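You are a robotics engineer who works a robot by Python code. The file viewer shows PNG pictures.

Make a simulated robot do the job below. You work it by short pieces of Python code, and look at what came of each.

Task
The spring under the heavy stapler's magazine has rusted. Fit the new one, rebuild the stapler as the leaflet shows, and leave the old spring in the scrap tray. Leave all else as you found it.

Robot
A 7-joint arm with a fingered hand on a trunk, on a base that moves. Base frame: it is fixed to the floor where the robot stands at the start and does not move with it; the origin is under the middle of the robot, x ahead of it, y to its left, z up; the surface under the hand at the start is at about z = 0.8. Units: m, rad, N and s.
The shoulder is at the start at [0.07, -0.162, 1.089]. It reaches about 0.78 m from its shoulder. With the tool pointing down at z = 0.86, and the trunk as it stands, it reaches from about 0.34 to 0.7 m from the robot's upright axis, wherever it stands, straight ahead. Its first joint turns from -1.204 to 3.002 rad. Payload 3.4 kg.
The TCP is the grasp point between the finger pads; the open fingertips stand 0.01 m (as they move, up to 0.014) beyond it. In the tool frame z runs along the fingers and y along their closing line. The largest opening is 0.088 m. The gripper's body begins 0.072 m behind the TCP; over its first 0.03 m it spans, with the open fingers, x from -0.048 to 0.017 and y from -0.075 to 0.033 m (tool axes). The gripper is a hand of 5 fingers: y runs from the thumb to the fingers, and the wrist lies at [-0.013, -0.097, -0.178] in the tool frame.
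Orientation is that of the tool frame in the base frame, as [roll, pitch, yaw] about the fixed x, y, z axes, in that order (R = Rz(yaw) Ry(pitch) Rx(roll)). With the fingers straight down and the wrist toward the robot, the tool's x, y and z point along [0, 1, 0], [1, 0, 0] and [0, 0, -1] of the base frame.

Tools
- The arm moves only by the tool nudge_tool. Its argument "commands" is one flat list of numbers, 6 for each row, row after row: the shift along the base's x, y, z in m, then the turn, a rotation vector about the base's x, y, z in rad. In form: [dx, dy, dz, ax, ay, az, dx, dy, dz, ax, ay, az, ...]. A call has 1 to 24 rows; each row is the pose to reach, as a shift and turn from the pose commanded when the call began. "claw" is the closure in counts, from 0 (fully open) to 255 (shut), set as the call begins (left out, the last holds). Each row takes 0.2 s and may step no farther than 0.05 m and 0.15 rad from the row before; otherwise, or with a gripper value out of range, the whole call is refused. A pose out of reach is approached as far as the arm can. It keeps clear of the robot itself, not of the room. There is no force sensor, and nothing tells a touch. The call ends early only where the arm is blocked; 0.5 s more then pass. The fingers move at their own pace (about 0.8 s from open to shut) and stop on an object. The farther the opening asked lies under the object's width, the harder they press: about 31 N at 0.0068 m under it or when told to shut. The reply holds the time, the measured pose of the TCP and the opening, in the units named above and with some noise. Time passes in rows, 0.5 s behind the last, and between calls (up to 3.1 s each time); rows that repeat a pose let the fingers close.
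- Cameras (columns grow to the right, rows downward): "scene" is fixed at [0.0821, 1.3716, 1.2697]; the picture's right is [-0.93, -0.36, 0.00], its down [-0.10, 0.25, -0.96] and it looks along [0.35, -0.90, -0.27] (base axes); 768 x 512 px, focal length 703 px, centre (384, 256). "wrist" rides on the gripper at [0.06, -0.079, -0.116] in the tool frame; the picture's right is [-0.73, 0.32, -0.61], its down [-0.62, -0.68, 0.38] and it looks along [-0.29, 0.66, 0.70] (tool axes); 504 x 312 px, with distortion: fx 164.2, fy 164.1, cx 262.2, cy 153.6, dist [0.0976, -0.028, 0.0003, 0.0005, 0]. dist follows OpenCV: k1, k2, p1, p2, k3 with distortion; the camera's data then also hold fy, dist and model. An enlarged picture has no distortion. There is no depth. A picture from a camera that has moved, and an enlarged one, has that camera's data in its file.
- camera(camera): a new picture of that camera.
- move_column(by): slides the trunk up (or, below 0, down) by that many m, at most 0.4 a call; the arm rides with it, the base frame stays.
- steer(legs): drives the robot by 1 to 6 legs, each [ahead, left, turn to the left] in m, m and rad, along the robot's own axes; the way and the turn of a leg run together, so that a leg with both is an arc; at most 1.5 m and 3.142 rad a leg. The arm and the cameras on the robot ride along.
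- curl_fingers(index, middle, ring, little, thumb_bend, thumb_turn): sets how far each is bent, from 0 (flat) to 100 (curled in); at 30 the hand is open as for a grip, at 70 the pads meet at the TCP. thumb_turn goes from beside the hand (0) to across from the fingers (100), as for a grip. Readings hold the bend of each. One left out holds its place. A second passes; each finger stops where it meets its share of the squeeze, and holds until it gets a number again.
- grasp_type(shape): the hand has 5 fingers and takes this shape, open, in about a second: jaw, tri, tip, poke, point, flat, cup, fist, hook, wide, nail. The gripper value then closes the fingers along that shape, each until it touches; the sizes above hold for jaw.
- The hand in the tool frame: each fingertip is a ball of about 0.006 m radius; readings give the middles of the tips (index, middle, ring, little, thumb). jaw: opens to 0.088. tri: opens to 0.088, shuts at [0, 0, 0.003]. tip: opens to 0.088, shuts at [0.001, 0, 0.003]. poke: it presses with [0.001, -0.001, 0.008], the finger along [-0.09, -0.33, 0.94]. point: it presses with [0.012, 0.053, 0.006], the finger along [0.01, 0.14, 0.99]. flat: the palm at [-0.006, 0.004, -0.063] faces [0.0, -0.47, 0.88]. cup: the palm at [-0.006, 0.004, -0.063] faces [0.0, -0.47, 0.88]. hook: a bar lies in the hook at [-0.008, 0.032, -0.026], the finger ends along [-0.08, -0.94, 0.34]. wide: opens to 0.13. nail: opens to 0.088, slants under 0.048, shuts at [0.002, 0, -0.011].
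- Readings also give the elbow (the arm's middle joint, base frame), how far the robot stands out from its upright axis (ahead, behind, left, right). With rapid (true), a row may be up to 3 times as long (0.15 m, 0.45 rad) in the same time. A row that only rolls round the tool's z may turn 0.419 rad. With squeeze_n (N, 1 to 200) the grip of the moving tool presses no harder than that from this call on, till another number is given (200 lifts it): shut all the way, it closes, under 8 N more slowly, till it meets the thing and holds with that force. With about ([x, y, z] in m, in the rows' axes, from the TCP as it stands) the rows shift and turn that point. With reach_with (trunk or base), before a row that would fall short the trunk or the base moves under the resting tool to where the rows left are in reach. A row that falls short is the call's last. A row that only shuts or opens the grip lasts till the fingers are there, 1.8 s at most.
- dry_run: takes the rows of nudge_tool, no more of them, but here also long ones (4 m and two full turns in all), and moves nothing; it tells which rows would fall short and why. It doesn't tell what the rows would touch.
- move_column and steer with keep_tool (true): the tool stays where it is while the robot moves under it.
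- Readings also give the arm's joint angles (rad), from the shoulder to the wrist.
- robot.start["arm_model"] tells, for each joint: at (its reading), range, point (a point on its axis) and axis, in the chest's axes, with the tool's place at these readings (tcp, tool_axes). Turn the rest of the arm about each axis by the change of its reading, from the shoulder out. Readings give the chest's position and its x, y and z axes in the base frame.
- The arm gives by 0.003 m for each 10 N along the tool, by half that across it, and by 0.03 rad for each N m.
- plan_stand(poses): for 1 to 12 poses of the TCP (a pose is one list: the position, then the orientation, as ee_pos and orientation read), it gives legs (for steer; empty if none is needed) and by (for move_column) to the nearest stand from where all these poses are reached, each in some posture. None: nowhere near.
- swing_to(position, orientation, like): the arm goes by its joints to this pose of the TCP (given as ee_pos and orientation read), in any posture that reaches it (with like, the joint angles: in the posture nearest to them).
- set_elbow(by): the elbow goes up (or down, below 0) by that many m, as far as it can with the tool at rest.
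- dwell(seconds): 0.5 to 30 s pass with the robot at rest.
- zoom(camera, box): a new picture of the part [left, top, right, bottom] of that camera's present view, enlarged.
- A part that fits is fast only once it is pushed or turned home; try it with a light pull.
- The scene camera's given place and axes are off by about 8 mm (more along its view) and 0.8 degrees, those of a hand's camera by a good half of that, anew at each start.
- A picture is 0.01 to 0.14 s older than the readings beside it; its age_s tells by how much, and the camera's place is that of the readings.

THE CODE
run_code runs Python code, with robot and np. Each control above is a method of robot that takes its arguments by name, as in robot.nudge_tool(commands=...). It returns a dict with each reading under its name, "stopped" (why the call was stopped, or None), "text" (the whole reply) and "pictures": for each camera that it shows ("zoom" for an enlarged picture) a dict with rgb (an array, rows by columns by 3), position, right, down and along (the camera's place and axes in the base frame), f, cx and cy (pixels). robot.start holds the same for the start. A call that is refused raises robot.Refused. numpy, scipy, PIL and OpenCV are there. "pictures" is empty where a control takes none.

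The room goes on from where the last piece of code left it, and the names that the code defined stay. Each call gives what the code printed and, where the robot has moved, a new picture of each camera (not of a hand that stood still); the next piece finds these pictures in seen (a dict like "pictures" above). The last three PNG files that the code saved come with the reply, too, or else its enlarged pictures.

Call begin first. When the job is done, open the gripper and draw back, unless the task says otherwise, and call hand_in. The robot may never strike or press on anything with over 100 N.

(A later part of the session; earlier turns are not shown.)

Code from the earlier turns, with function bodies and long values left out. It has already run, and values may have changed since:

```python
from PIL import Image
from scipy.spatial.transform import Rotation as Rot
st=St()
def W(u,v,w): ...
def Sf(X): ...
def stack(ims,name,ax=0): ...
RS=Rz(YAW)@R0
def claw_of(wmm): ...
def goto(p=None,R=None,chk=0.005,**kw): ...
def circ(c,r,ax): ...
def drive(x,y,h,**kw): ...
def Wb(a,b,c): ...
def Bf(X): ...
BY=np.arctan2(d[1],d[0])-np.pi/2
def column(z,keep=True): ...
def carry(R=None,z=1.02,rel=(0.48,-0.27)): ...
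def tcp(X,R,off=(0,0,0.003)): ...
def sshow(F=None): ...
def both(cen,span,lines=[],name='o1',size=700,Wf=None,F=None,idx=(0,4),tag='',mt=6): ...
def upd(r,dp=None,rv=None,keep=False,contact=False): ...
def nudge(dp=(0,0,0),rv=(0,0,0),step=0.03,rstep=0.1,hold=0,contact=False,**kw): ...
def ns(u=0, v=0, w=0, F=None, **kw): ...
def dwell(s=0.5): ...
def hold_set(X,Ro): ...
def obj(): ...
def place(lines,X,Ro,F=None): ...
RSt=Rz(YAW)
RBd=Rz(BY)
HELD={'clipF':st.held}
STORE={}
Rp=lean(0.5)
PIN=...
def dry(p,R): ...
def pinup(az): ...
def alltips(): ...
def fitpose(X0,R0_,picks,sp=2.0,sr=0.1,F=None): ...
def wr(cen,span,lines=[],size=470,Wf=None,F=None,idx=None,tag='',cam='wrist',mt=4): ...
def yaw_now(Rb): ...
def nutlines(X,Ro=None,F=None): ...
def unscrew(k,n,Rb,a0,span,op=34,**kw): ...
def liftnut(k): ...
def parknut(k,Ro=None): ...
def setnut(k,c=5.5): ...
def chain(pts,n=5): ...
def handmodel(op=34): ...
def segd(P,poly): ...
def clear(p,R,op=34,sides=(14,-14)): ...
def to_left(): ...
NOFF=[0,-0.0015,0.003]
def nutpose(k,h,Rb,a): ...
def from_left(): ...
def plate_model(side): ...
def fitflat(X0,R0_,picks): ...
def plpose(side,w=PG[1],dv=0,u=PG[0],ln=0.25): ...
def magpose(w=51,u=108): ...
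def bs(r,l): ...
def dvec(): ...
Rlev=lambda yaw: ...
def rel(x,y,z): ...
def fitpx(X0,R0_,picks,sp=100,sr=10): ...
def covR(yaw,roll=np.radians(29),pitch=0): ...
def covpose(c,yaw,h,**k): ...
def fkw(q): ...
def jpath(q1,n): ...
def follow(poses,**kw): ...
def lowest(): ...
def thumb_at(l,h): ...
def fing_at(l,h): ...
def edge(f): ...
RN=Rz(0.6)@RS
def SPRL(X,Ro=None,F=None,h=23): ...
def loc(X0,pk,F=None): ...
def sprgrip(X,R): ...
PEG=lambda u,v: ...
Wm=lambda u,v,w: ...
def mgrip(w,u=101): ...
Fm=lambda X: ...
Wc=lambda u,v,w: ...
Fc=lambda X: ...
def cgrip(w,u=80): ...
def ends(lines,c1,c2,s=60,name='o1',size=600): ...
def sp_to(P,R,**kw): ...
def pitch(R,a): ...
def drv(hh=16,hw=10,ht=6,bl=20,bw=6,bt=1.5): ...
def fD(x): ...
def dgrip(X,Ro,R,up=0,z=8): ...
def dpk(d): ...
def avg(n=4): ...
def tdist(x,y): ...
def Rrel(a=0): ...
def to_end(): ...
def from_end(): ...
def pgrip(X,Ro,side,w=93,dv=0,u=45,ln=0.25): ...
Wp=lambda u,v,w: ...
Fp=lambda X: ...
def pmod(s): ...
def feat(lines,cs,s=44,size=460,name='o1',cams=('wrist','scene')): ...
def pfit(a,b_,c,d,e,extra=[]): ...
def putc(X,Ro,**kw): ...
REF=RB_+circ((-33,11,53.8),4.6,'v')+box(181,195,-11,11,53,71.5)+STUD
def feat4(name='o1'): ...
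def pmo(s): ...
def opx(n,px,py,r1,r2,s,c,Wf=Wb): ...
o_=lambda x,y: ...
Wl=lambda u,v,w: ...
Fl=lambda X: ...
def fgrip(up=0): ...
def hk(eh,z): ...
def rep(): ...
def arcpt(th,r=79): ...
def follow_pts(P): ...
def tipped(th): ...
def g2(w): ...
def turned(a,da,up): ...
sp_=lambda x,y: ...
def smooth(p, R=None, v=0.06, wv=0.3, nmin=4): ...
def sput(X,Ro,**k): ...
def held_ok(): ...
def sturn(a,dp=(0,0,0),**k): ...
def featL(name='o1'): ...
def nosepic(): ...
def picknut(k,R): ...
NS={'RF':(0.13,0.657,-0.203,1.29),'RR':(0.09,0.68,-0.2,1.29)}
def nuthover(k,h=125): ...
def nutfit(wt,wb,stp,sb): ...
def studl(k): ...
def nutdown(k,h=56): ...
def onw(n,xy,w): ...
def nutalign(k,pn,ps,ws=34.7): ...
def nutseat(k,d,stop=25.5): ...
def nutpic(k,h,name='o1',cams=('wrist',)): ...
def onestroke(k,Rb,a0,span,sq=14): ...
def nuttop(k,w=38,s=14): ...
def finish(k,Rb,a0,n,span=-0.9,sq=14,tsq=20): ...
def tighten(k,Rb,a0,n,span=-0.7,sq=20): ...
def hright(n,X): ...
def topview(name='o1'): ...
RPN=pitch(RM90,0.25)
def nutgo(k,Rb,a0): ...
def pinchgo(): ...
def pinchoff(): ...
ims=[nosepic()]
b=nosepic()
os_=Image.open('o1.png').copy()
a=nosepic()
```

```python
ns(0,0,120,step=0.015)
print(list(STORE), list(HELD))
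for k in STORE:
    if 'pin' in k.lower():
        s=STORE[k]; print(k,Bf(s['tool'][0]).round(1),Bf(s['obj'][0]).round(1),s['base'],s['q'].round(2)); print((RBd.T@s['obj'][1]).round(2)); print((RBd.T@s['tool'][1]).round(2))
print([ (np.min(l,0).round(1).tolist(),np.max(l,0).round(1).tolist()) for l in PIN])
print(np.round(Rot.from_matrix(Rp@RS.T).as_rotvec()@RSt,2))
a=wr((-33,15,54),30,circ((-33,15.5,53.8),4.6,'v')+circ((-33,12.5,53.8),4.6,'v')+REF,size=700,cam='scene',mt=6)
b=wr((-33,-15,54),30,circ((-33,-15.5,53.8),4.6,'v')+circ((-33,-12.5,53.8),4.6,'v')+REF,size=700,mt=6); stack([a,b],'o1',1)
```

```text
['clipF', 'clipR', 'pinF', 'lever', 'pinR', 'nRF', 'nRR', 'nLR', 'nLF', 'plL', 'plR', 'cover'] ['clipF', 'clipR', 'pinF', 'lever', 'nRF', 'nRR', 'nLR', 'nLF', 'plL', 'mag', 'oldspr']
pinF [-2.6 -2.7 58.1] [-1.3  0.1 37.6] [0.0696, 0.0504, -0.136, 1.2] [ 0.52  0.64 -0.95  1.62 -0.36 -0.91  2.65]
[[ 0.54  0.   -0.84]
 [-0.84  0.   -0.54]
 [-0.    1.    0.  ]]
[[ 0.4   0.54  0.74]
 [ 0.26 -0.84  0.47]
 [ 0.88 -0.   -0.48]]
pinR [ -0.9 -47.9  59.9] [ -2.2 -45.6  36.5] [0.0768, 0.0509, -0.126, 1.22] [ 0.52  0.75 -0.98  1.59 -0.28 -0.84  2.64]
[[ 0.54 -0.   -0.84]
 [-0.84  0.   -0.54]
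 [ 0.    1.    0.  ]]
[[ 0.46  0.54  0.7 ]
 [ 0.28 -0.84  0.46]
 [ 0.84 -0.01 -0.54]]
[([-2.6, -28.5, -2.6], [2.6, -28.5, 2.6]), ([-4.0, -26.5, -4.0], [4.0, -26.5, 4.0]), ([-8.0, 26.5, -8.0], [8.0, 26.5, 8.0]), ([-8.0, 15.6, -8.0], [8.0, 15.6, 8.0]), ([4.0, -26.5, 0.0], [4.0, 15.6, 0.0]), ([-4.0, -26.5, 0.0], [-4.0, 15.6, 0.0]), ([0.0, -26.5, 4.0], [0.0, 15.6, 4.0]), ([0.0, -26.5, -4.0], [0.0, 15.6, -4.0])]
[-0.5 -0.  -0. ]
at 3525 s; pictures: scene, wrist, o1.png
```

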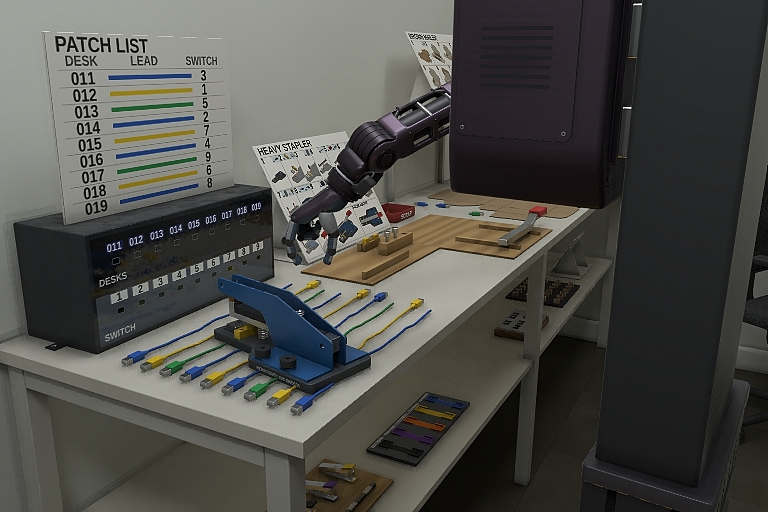

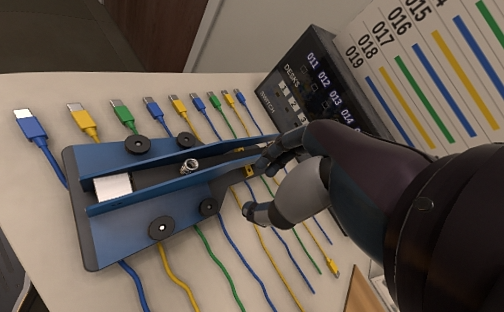

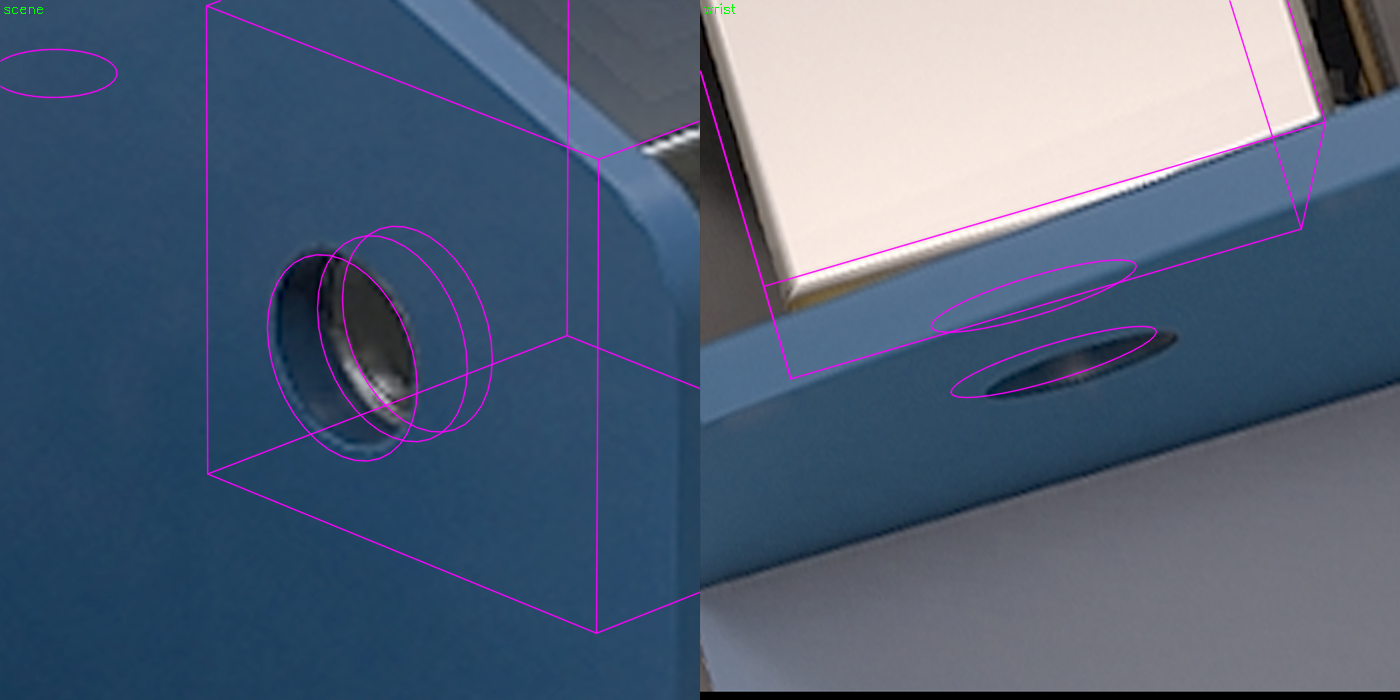

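```python
carry(RS,z=1.03); drive(0.07,0.05,-0.13); column(1.22); upd(robot.grasp_type(shape='tip'),keep=True); nudge(claw=claw_of(28),hold=1)
Rpb=pinup(-1.0)@RSt.T@Rp; print((RBd.T@Rpb).round(2), Bf(st.p).round(0), st.q.round(2))
PH=lambda a,b,c: tcp(Wb(a,b,c),Rpb,(0.001,0,0.003))
print(dry(PH(-30,-60,190),Rpb).split('\n')[0])
goto(PH(-30,-60,190),Rpb); print(st.q.round(2))
goto(PH(-1.6,-45,110),Rpb,hold=1); print(st.q.round(2)); alltips()
pl=place(PIN,Wb(-1.6,-45,35.5),pinup(-1.0),Bf)+place(PIN,Wb(-1.4,0,35.5),pinup(-1.0),Bf)
both((-1.6,-30,55),90,pl,Wf=Wb,F=Bf,idx=(0,4))
```

```text
[[ 0.4   0.54  0.74]
 [ 0.26 -0.84  0.47]
 [ 0.88 -0.   -0.48]] [-122. -110.  231.] [ 1.68  1.27 -1.73  2.14  0.98 -1.2   1.15]
every row is in reach
[ 1.05  1.09 -1.5   2.04 -0.07 -1.08  2.88]
[ 0.68  0.87 -1.17  1.74 -0.27 -0.94  2.81]
[[0.5, 20.8, 2.6], [-6.7, -2.5, -40.2], [-20.7, -6.0, -46.0], [-29.2, -7.0, -52.1], [-0.4, -20.0, 3.0]] [57.0, 93.0, 95.0, 96.0, 58.0, 100.0]
at 3540 s; pictures: scene, wrist, o1.png
```

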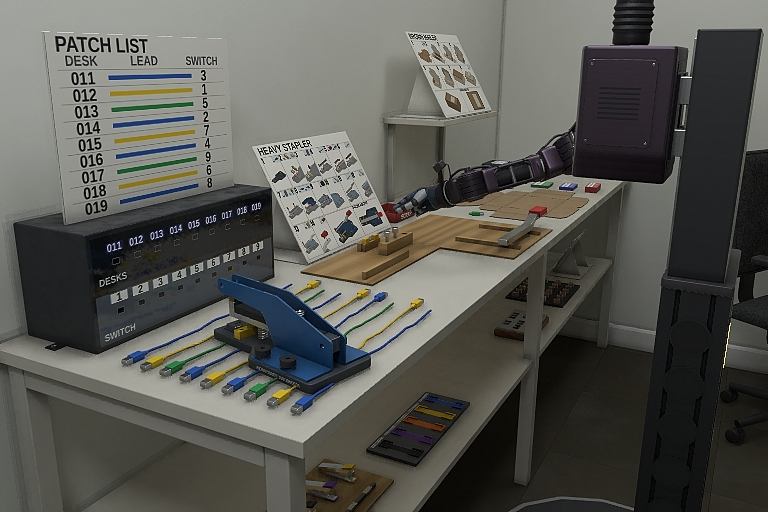

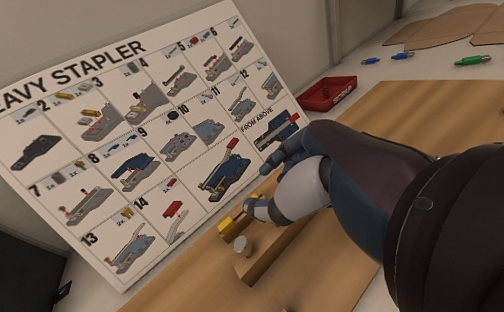

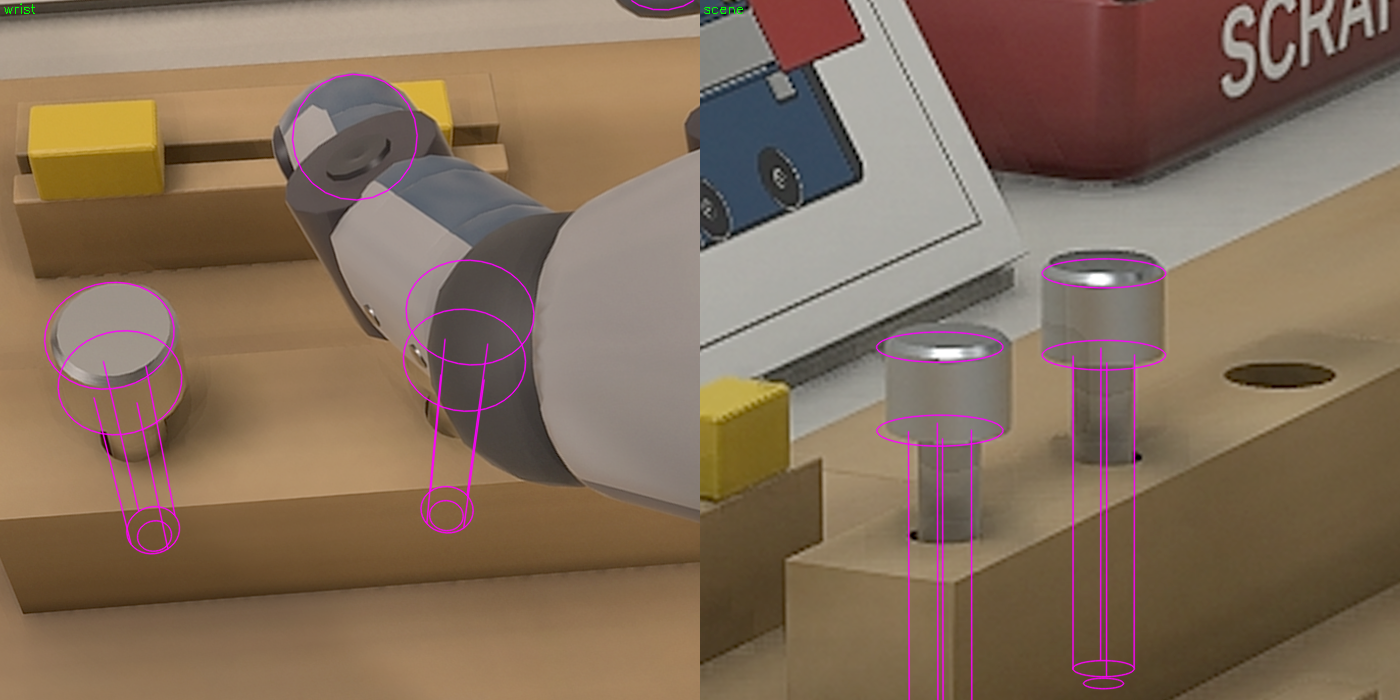

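```python
goto(PH(-1.6,-45,75),Rpb,step=0.012); goto(PH(-1.6,-45,58.8),Rpb,step=0.005,hold=2); sshow(Bf); print((st.dev@RBd*1000).round(1))
both((-1.6,-45,57),50,place(PIN,Wb(-1.6,-45,35.5),pinup(-1.0),Bf),Wf=Wb,F=Bf,idx=(0,4))
```

```text
tcp [ -4.4 -46.5  59.7] idx [  9.  -62.6  58.8] mid [-38.1 -65.1  73.1] th [-13.1 -28.3  57.9] w 28.5 q [ 0.46  0.73 -0.93  1.58 -0.4  -0.8   2.72]
[-0.4  0.6  0.8]
at 3542 s; pictures: scene, wrist, o1.png
```

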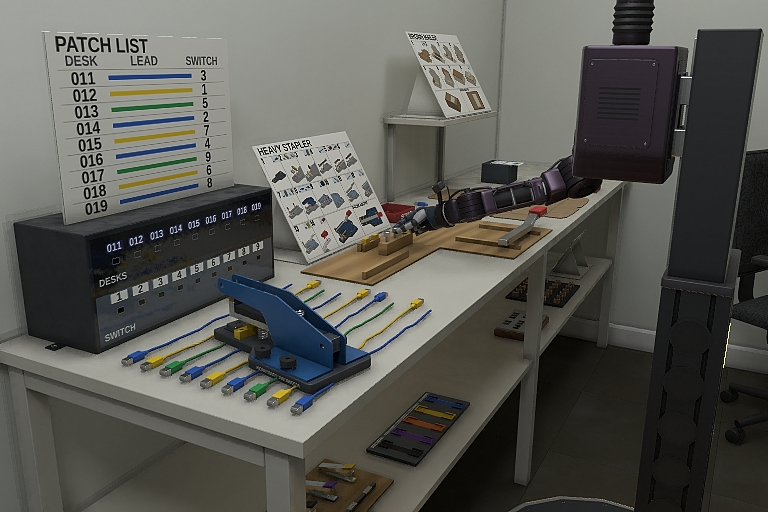

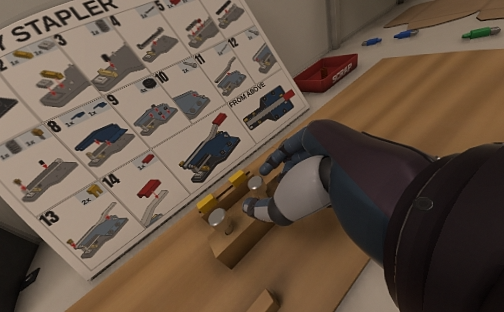

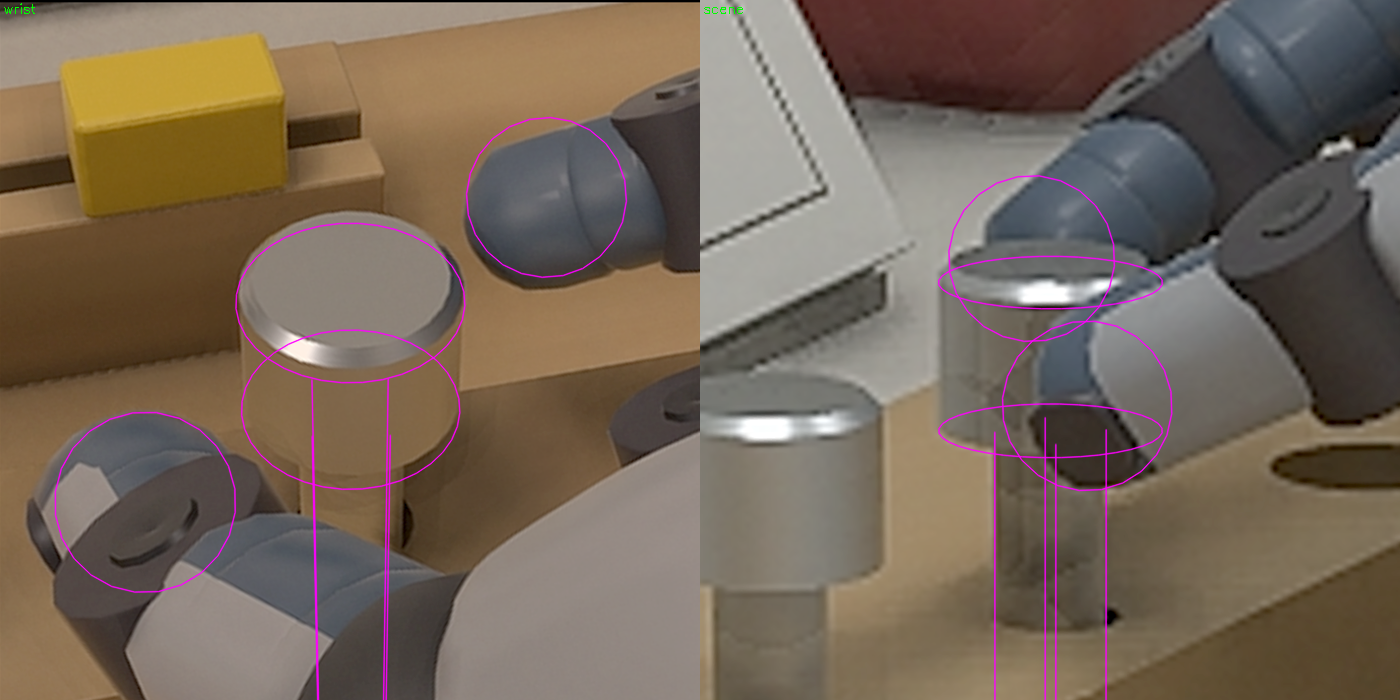

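```python
ns(1.7,0.7,0,F=BY,hold=1)
nudge(claw=claw_of(21),hold=1); nudge(claw=255,squeeze_n=10,hold=5); alltips(); print(st.w); sshow(Bf)
hold_set(Wb(-0.6,-44.7,35.7),pinup(-1.0))
nudge((0,0,0.006),step=0.002); print((st.dev@RBd*1000).round(1)); nudge((0,0,0.045),step=0.006,hold=1); print((st.dev@RBd*1000).round(1),st.w)
X,Ro=obj(); both(tuple(Bf(X)),80,place(PIN,X,Ro,Bf),Wf=Wb,F=Bf,idx=(0,4))
```

```text
[[0.4, 11.1, 1.9], [-6.5, -2.1, -49.2], [-21.2, -4.8, -55.1], [-31.0, -4.6, -58.8], [0.2, -10.8, 2.6]] [66.0, 100.0, 100.0, 100.0, 63.0, 100.0]
0.0178
tcp [ -2.6 -45.6  59.8] idx [  4.9 -54.   59.2] mid [-42.7 -68.9  77.8] th [ -6.4 -35.3  58.7] w 17.8 q [ 0.45  0.71 -0.9   1.57 -0.4  -0.79  2.69]
[-0.8 -0.  -1.4]
[-0.7  0.4 -0.3] 0.0174
at 3548 s; pictures: scene, wrist, o1.png
```

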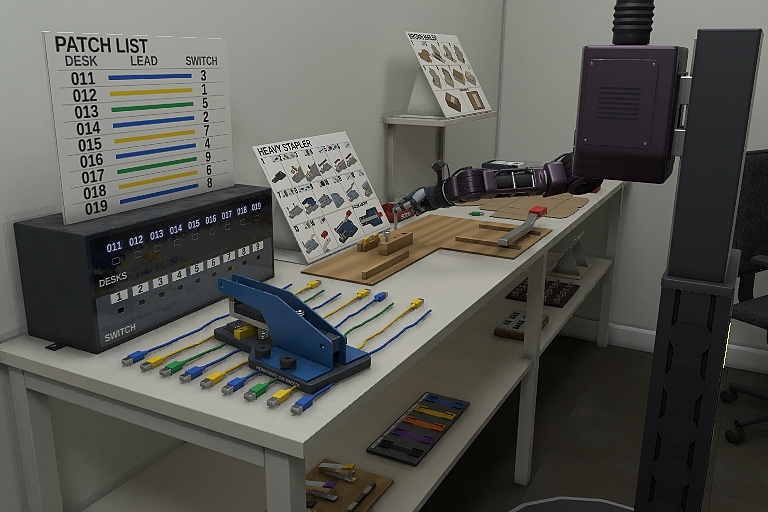

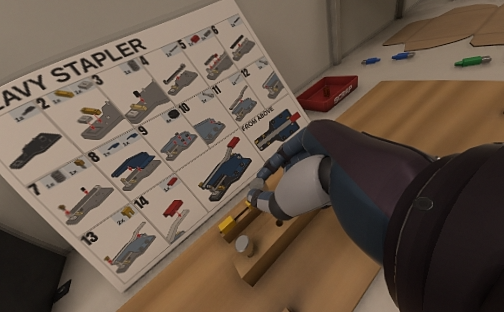

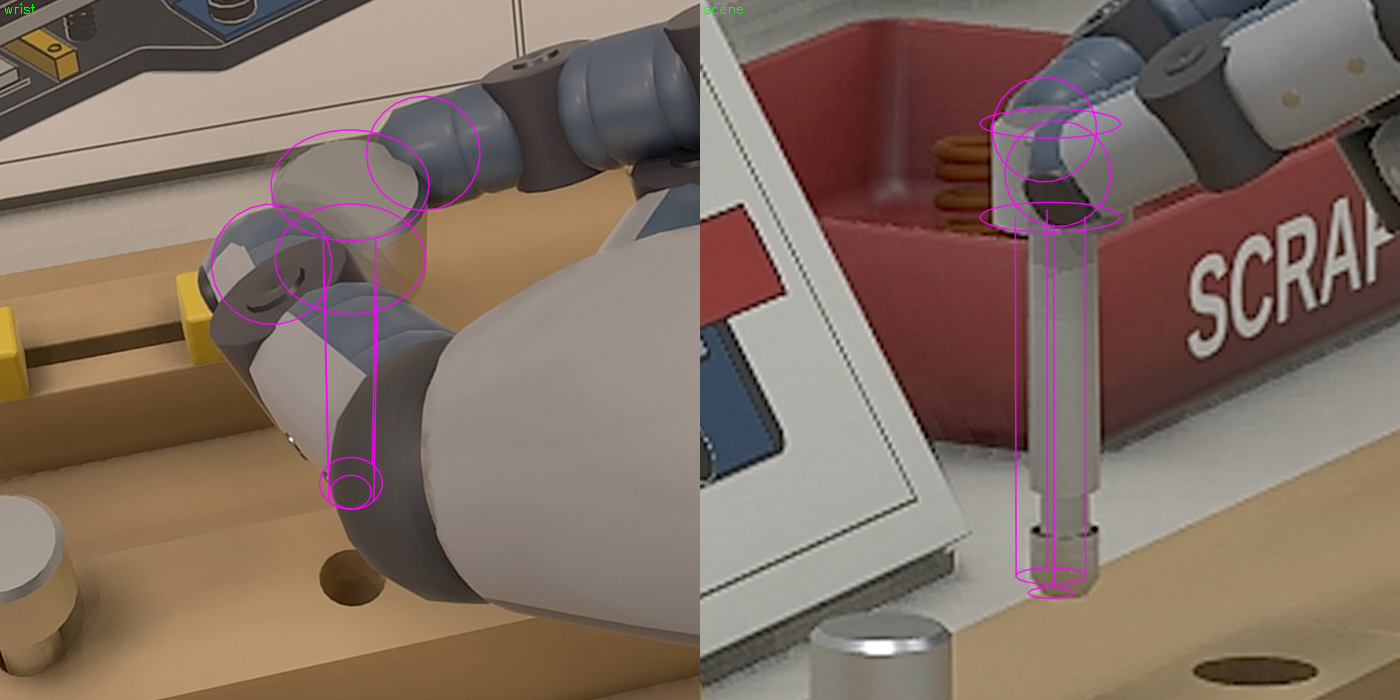

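```python
smooth(st.p+[0,0,0.07]); smooth(rel(0.48,-0.25,1.03),Rp,v=0.08,wv=0.4); print(st.q.round(2),st.w)
column(1.33); drive(0.08,0.80,-0.135); drive(0.19,0.87,-0.6); print(Sf(st.p).round(0),st.q.round(2),st.w)
X,Ro=obj(); sput(W(-33,75,190),RSt); print(st.q.round(2)); sput(W(-33,55,90),RSt); print(st.q.round(2))
X,Ro=obj(); both(tuple(Sf(X)),80,place(PIN,X,Ro),idx=(0,4),tag='_p')
```

```text
[ 2.14  0.68 -2.44  2.11  1.02 -1.4   1.53] 0.0162
[-52. -88. 231.] [ 1.85  0.61 -2.49  2.    0.79 -1.34  1.72] 0.016
[ 1.68  0.18 -2.39  2.03  0.67 -1.41  1.78]
[ 1.38  0.22 -2.41  1.77  0.44 -1.35  1.75]
at 3575 s; pictures: scene, wrist, o1.png
```

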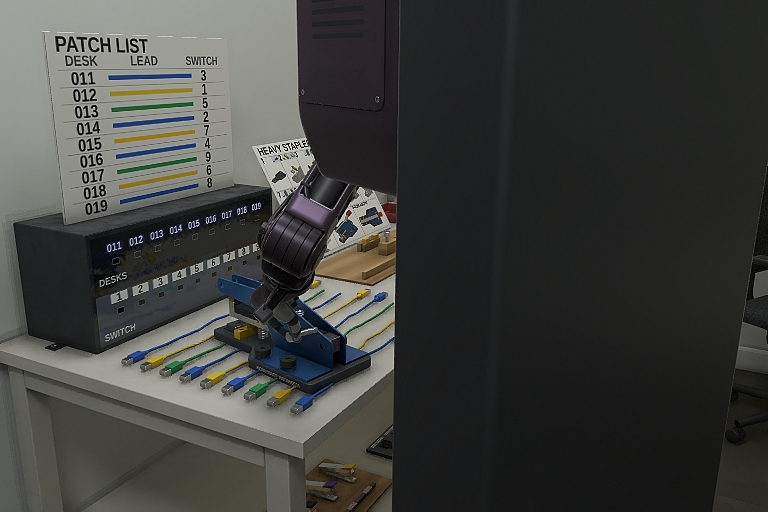

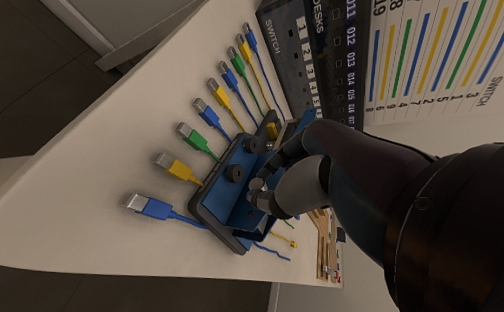

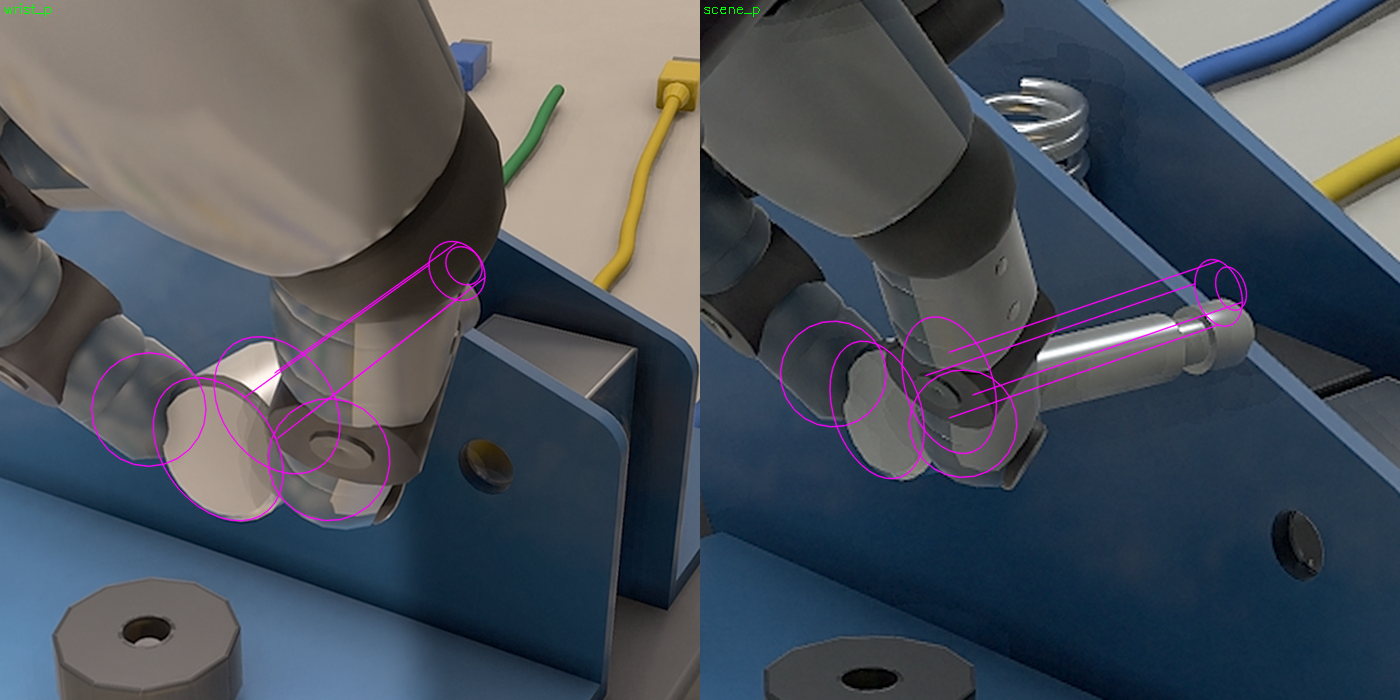

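```python
X,Ro=obj()
Xn,Rn=fitpose(X,Ro,[((0,27.5,0),'wrist_p',(222,455)),((0,27.5,0),'scene_p',(186,412)),((0,-28.5,0),'scene_p',(540,328)),((0,-28.5,0),'wrist_p',(459,304))],sp=5,sr=0.3)
hold_set(Xn,Rn); nudge(claw=255,squeeze_n=16,hold=3); print(st.w); alltips()
sput(W(-33,52,75),RSt); sput(W(-33,50,54),RSt,v=0.03); print(st.q.round(2))
HR=circ((-33,15.5,54),4.6,'v')
X,Ro=obj(); both((-33,42,54),90,place(PIN,X,Ro)+HR,idx=(),tag='_p',size=900)
```

```text
shift [ 1.19 -2.93 -3.96] rot deg [5.24 0.   0.9 ] res mm [ 0.03 -0.35 -0.04  0.33 -0.25  0.32  0.18 -0.33]
0.0138
[[2.4, 12.0, 3.4], [-6.5, -2.1, -49.2], [-21.2, -4.8, -55.1], [-31.0, -4.6, -58.8], [-0.2, -10.2, 1.8]] [65.0, 100.0, 100.0, 100.0, 65.0, 100.0]
[ 1.24  0.17 -2.39  1.6   0.4  -1.41  1.7 ]
at 3579 s; pictures: scene, wrist, o1.png
```

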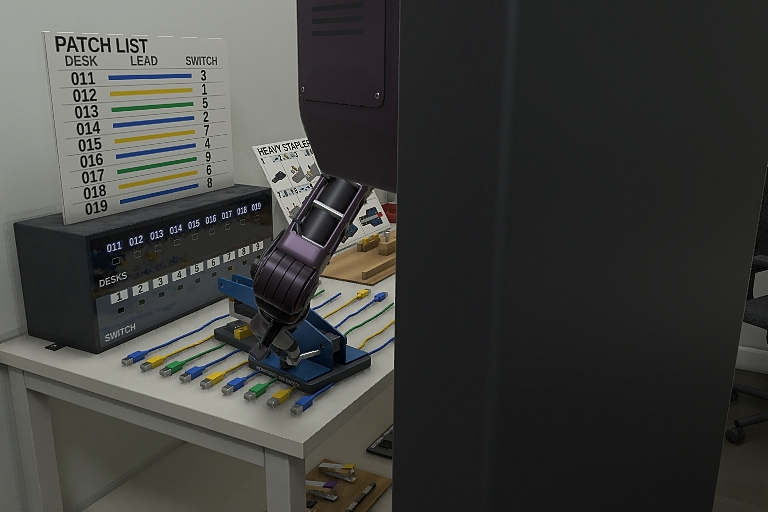

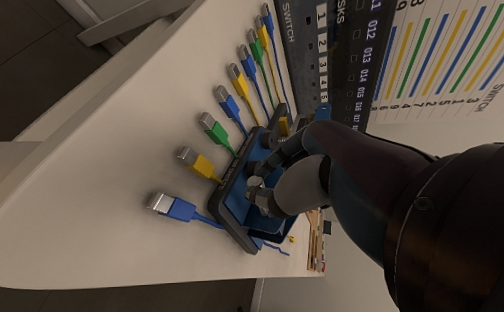

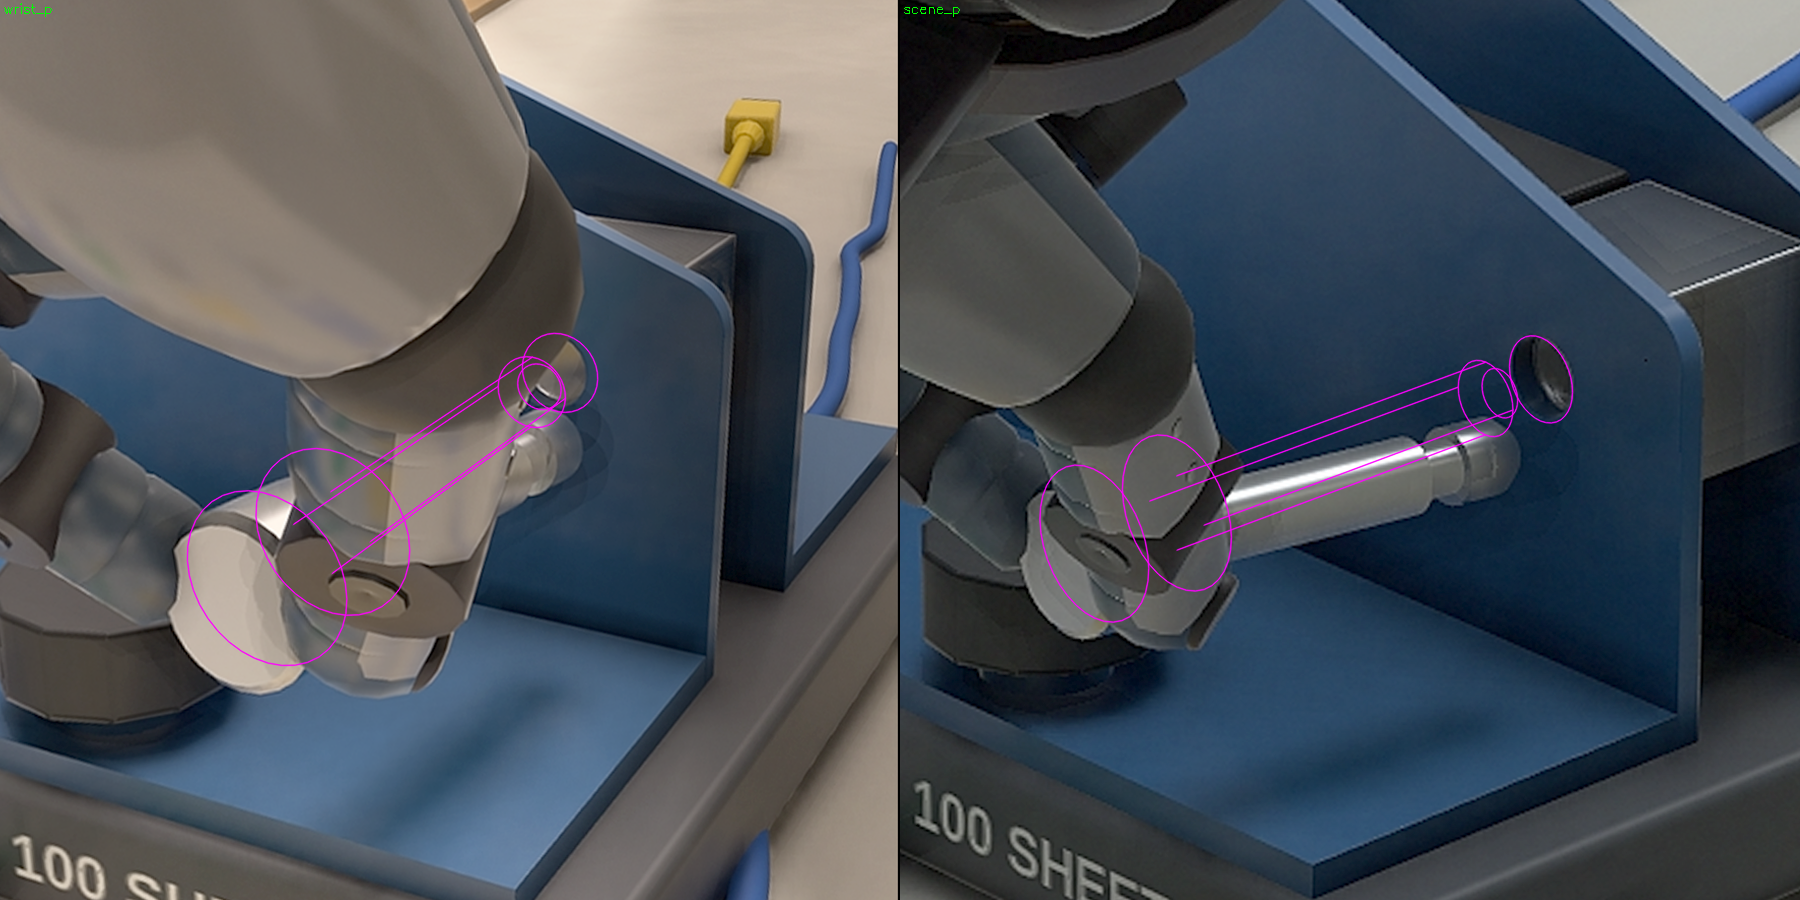

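```python
X,Ro=obj()
Xn,Rn=fitpose(X,Ro,[((0,26.5,0),'wrist_p',(250,607)),((0,26.5,0),'scene_p',(178,560)),((0,-28.5,0),'scene_p',(603,451)),((0,-28.5,0),'wrist_p',(557,445))],sp=5,sr=0.3)
hold_set(Xn,Rn); sput(W(-33,50,54),RSt,v=0.03); print(st.q.round(2))
X,Ro=obj(); both((-33,42,54),90,place(PIN,X,Ro)+HR,idx=(),tag='_p',size=900)
dwell(3); im=wr((-33,42,54),90,place(PIN,X,Ro)+HR,size=900,cam='scene',mt=6); Image.fromarray(im).save('o2.png')
```

```text
shift [-1.61  2.39 -3.12] rot deg [ 3.79 -0.   -3.43] res mm [ 0.09 -0.26 -0.15  0.25  0.09  0.34 -0.11 -0.34]
[ 1.27  0.12 -2.46  1.6   0.41 -1.41  1.69]
at 3583 s; pictures: scene, wrist, o1.png, o2.png
```

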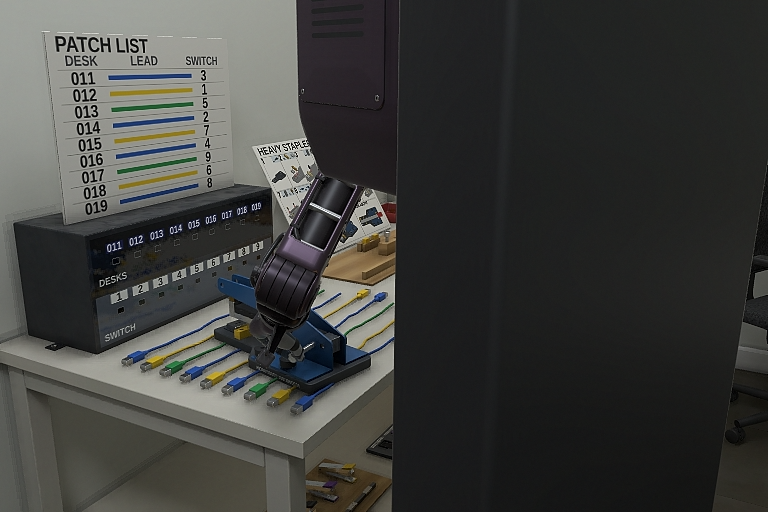

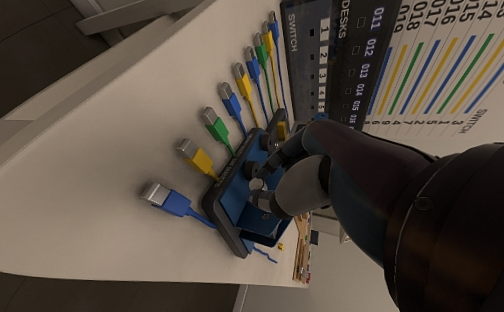

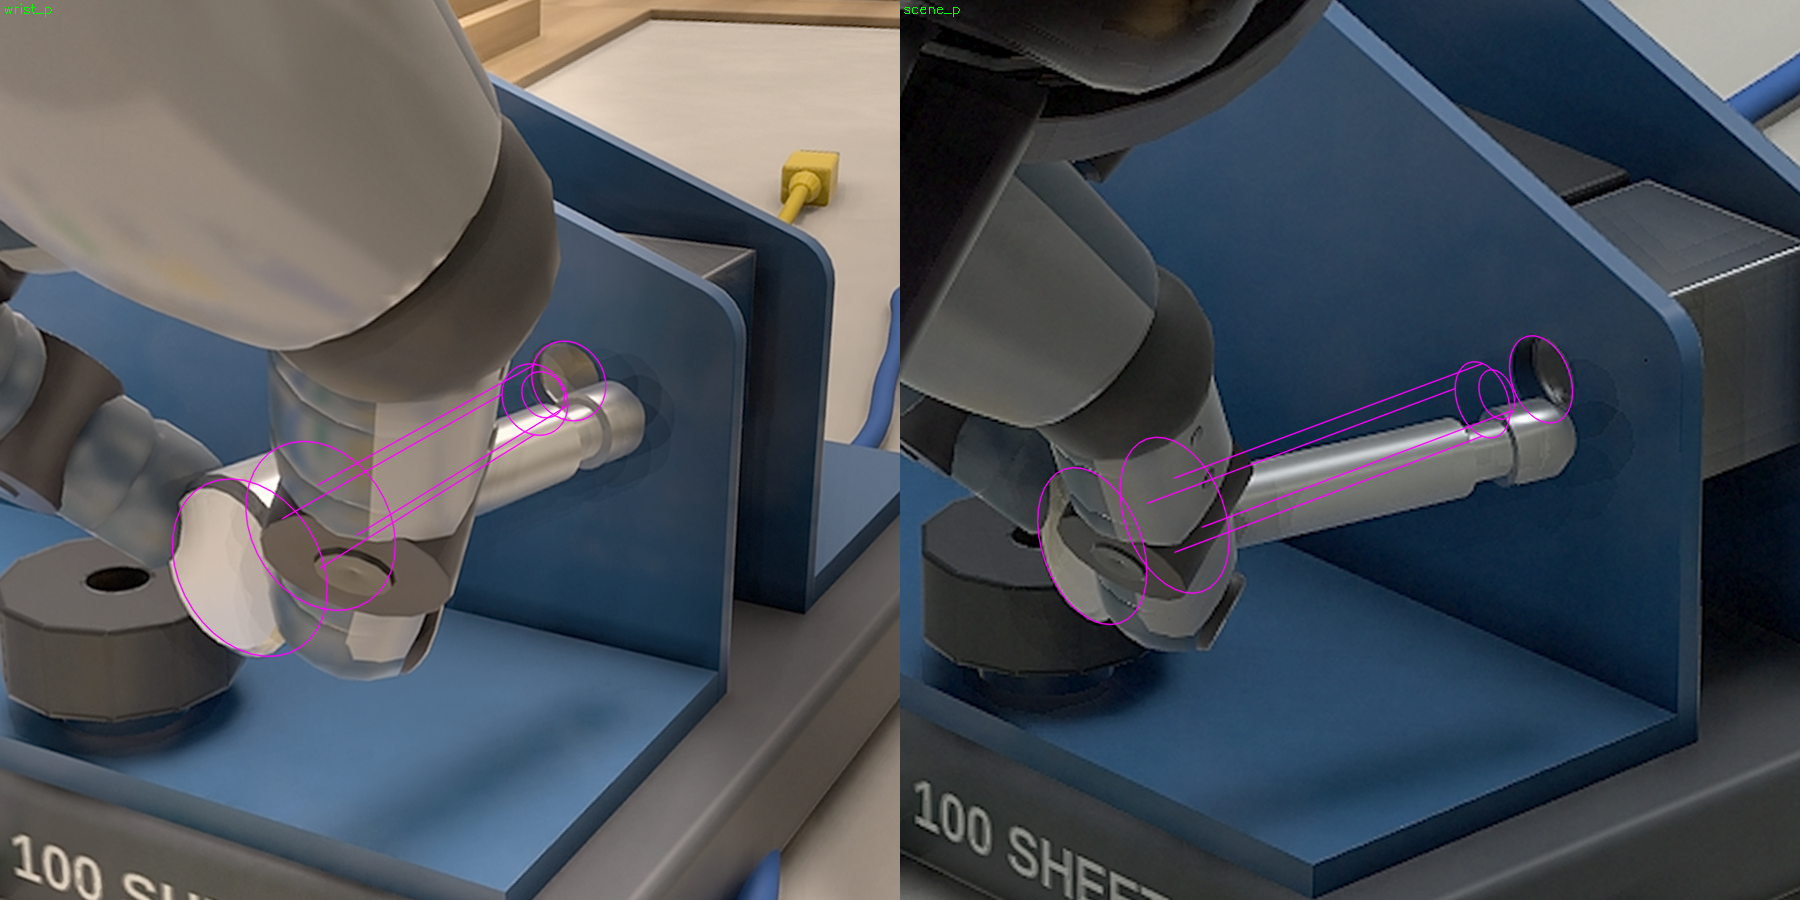

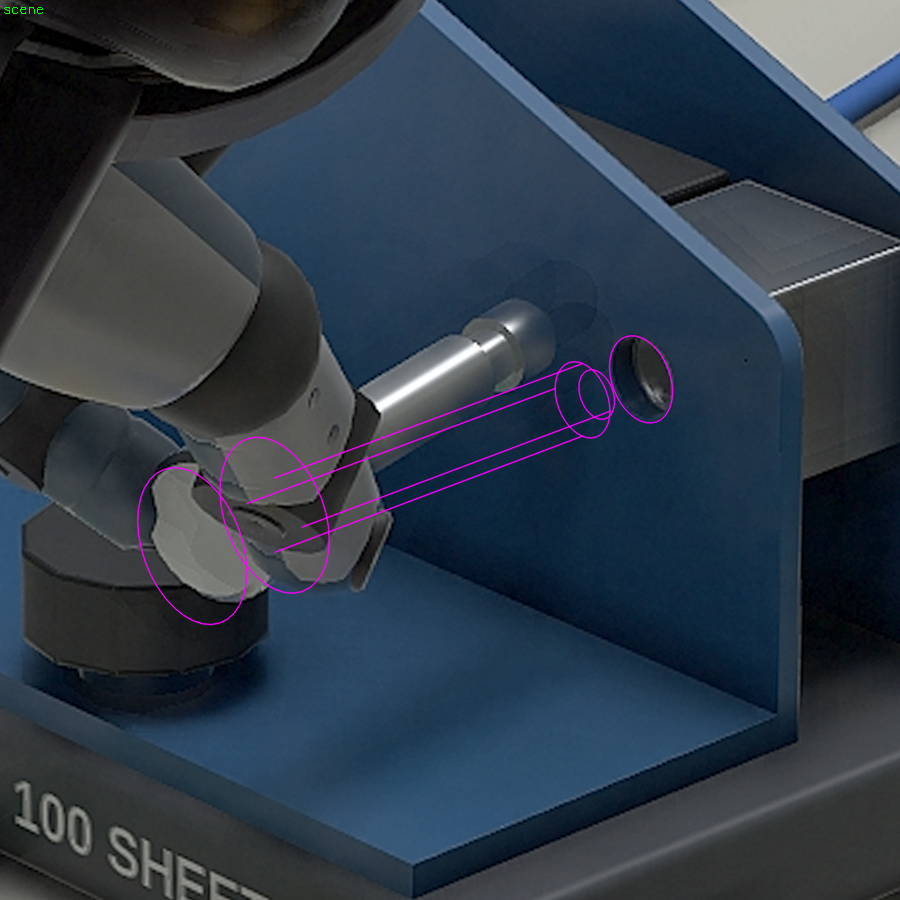

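```python
ns(0,4,0,step=0.002)
nudge(claw=255,squeeze_n=9,hold=5); ims=[]
for i in range(3):
    alltips(); print(st.w); X,Ro=obj(); ims.append(wr((-33,44,54),90,place(PIN,X,Ro)+HR,size=600,cam='scene',mt=6)); dwell(2)
stack(ims,'o1',1)
```

```text
[[1.0, 10.5, 2.5], [-6.5, -2.1, -49.2], [-21.2, -4.8, -55.1], [-31.0, -4.6, -58.8], [3.0, -12.4, 2.3]] [66.0, 100.0, 100.0, 100.0, 64.0, 100.0]
0.0152
[[1.0, 10.5, 2.5], [-6.5, -2.1, -49.2], [-21.2, -4.8, -55.1], [-31.0, -4.6, -58.8], [0.7, -12.1, 1.6]] [66.0, 100.0, 100.0, 100.0, 64.0, 100.0]
0.0154
[[1.0, 10.5, 2.5], [-6.5, -2.1, -49.2], [-21.2, -4.8, -55.1], [-31.0, -4.6, -58.8], [0.7, -12.1, 1.6]] [66.0, 100.0, 100.0, 100.0, 64.0, 100.0]
0.0154
at 3591 s; pictures: scene, wrist, o1.png
```

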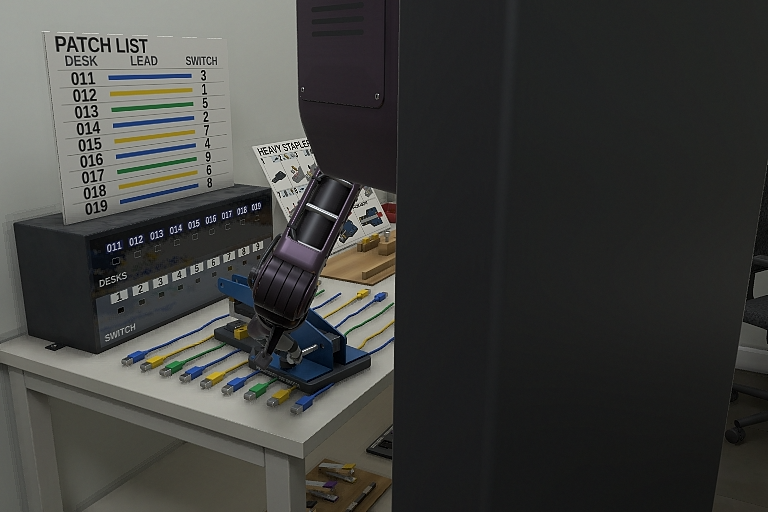

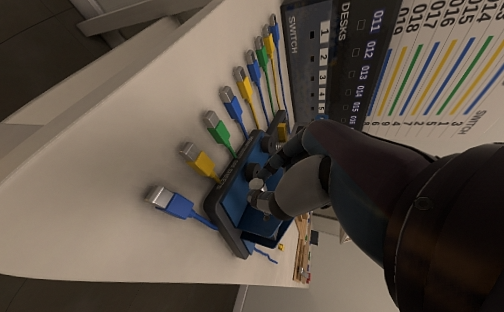

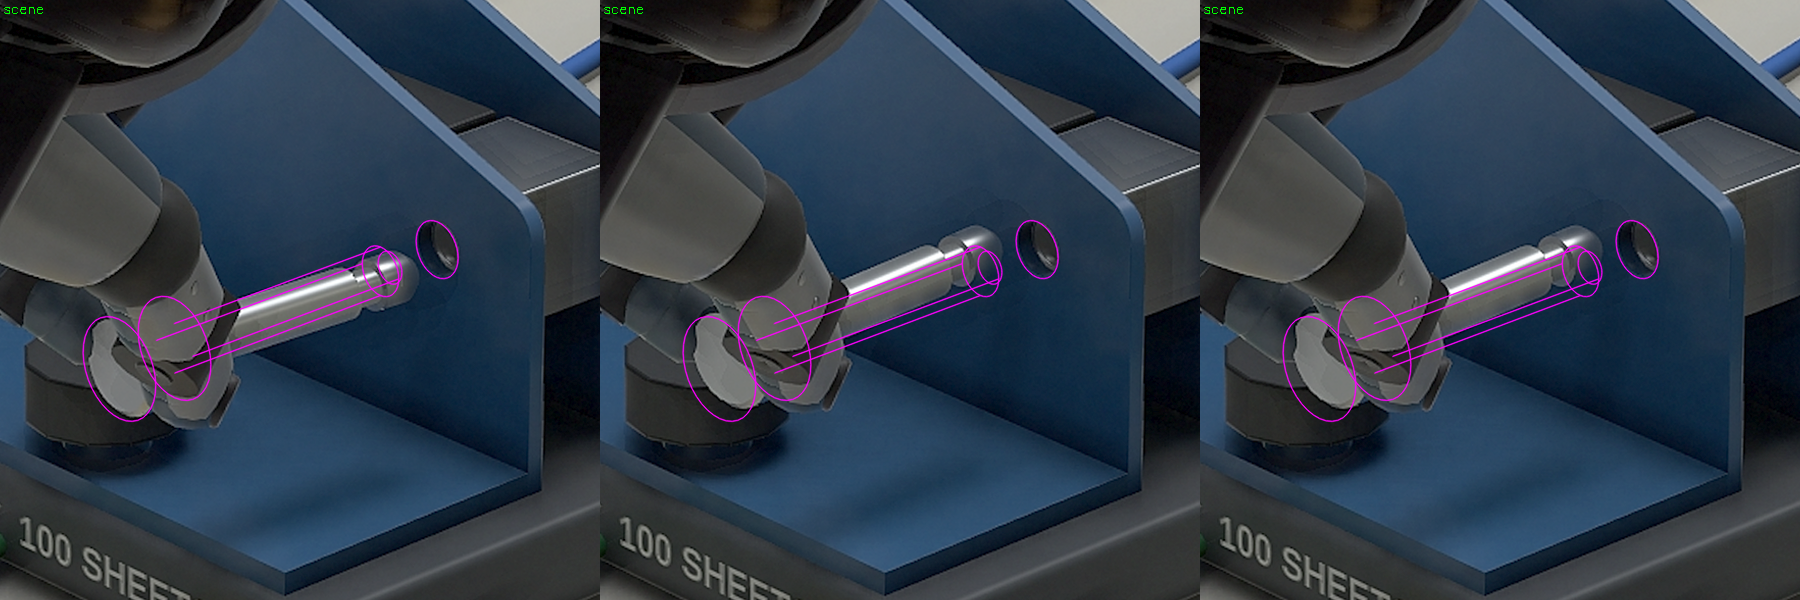

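```python
def pinview(u,w,v=42,span=90,extra=[]):
    X,Ro=obj(); both((u,v,w),span,place(PIN,X,Ro)+circ((u,15.5,w),4.6,'v')+extra,idx=(),tag='_p',size=900)
pinview(-33,54,44)
```

```text
at 3591 s; pictures: o1.png
```

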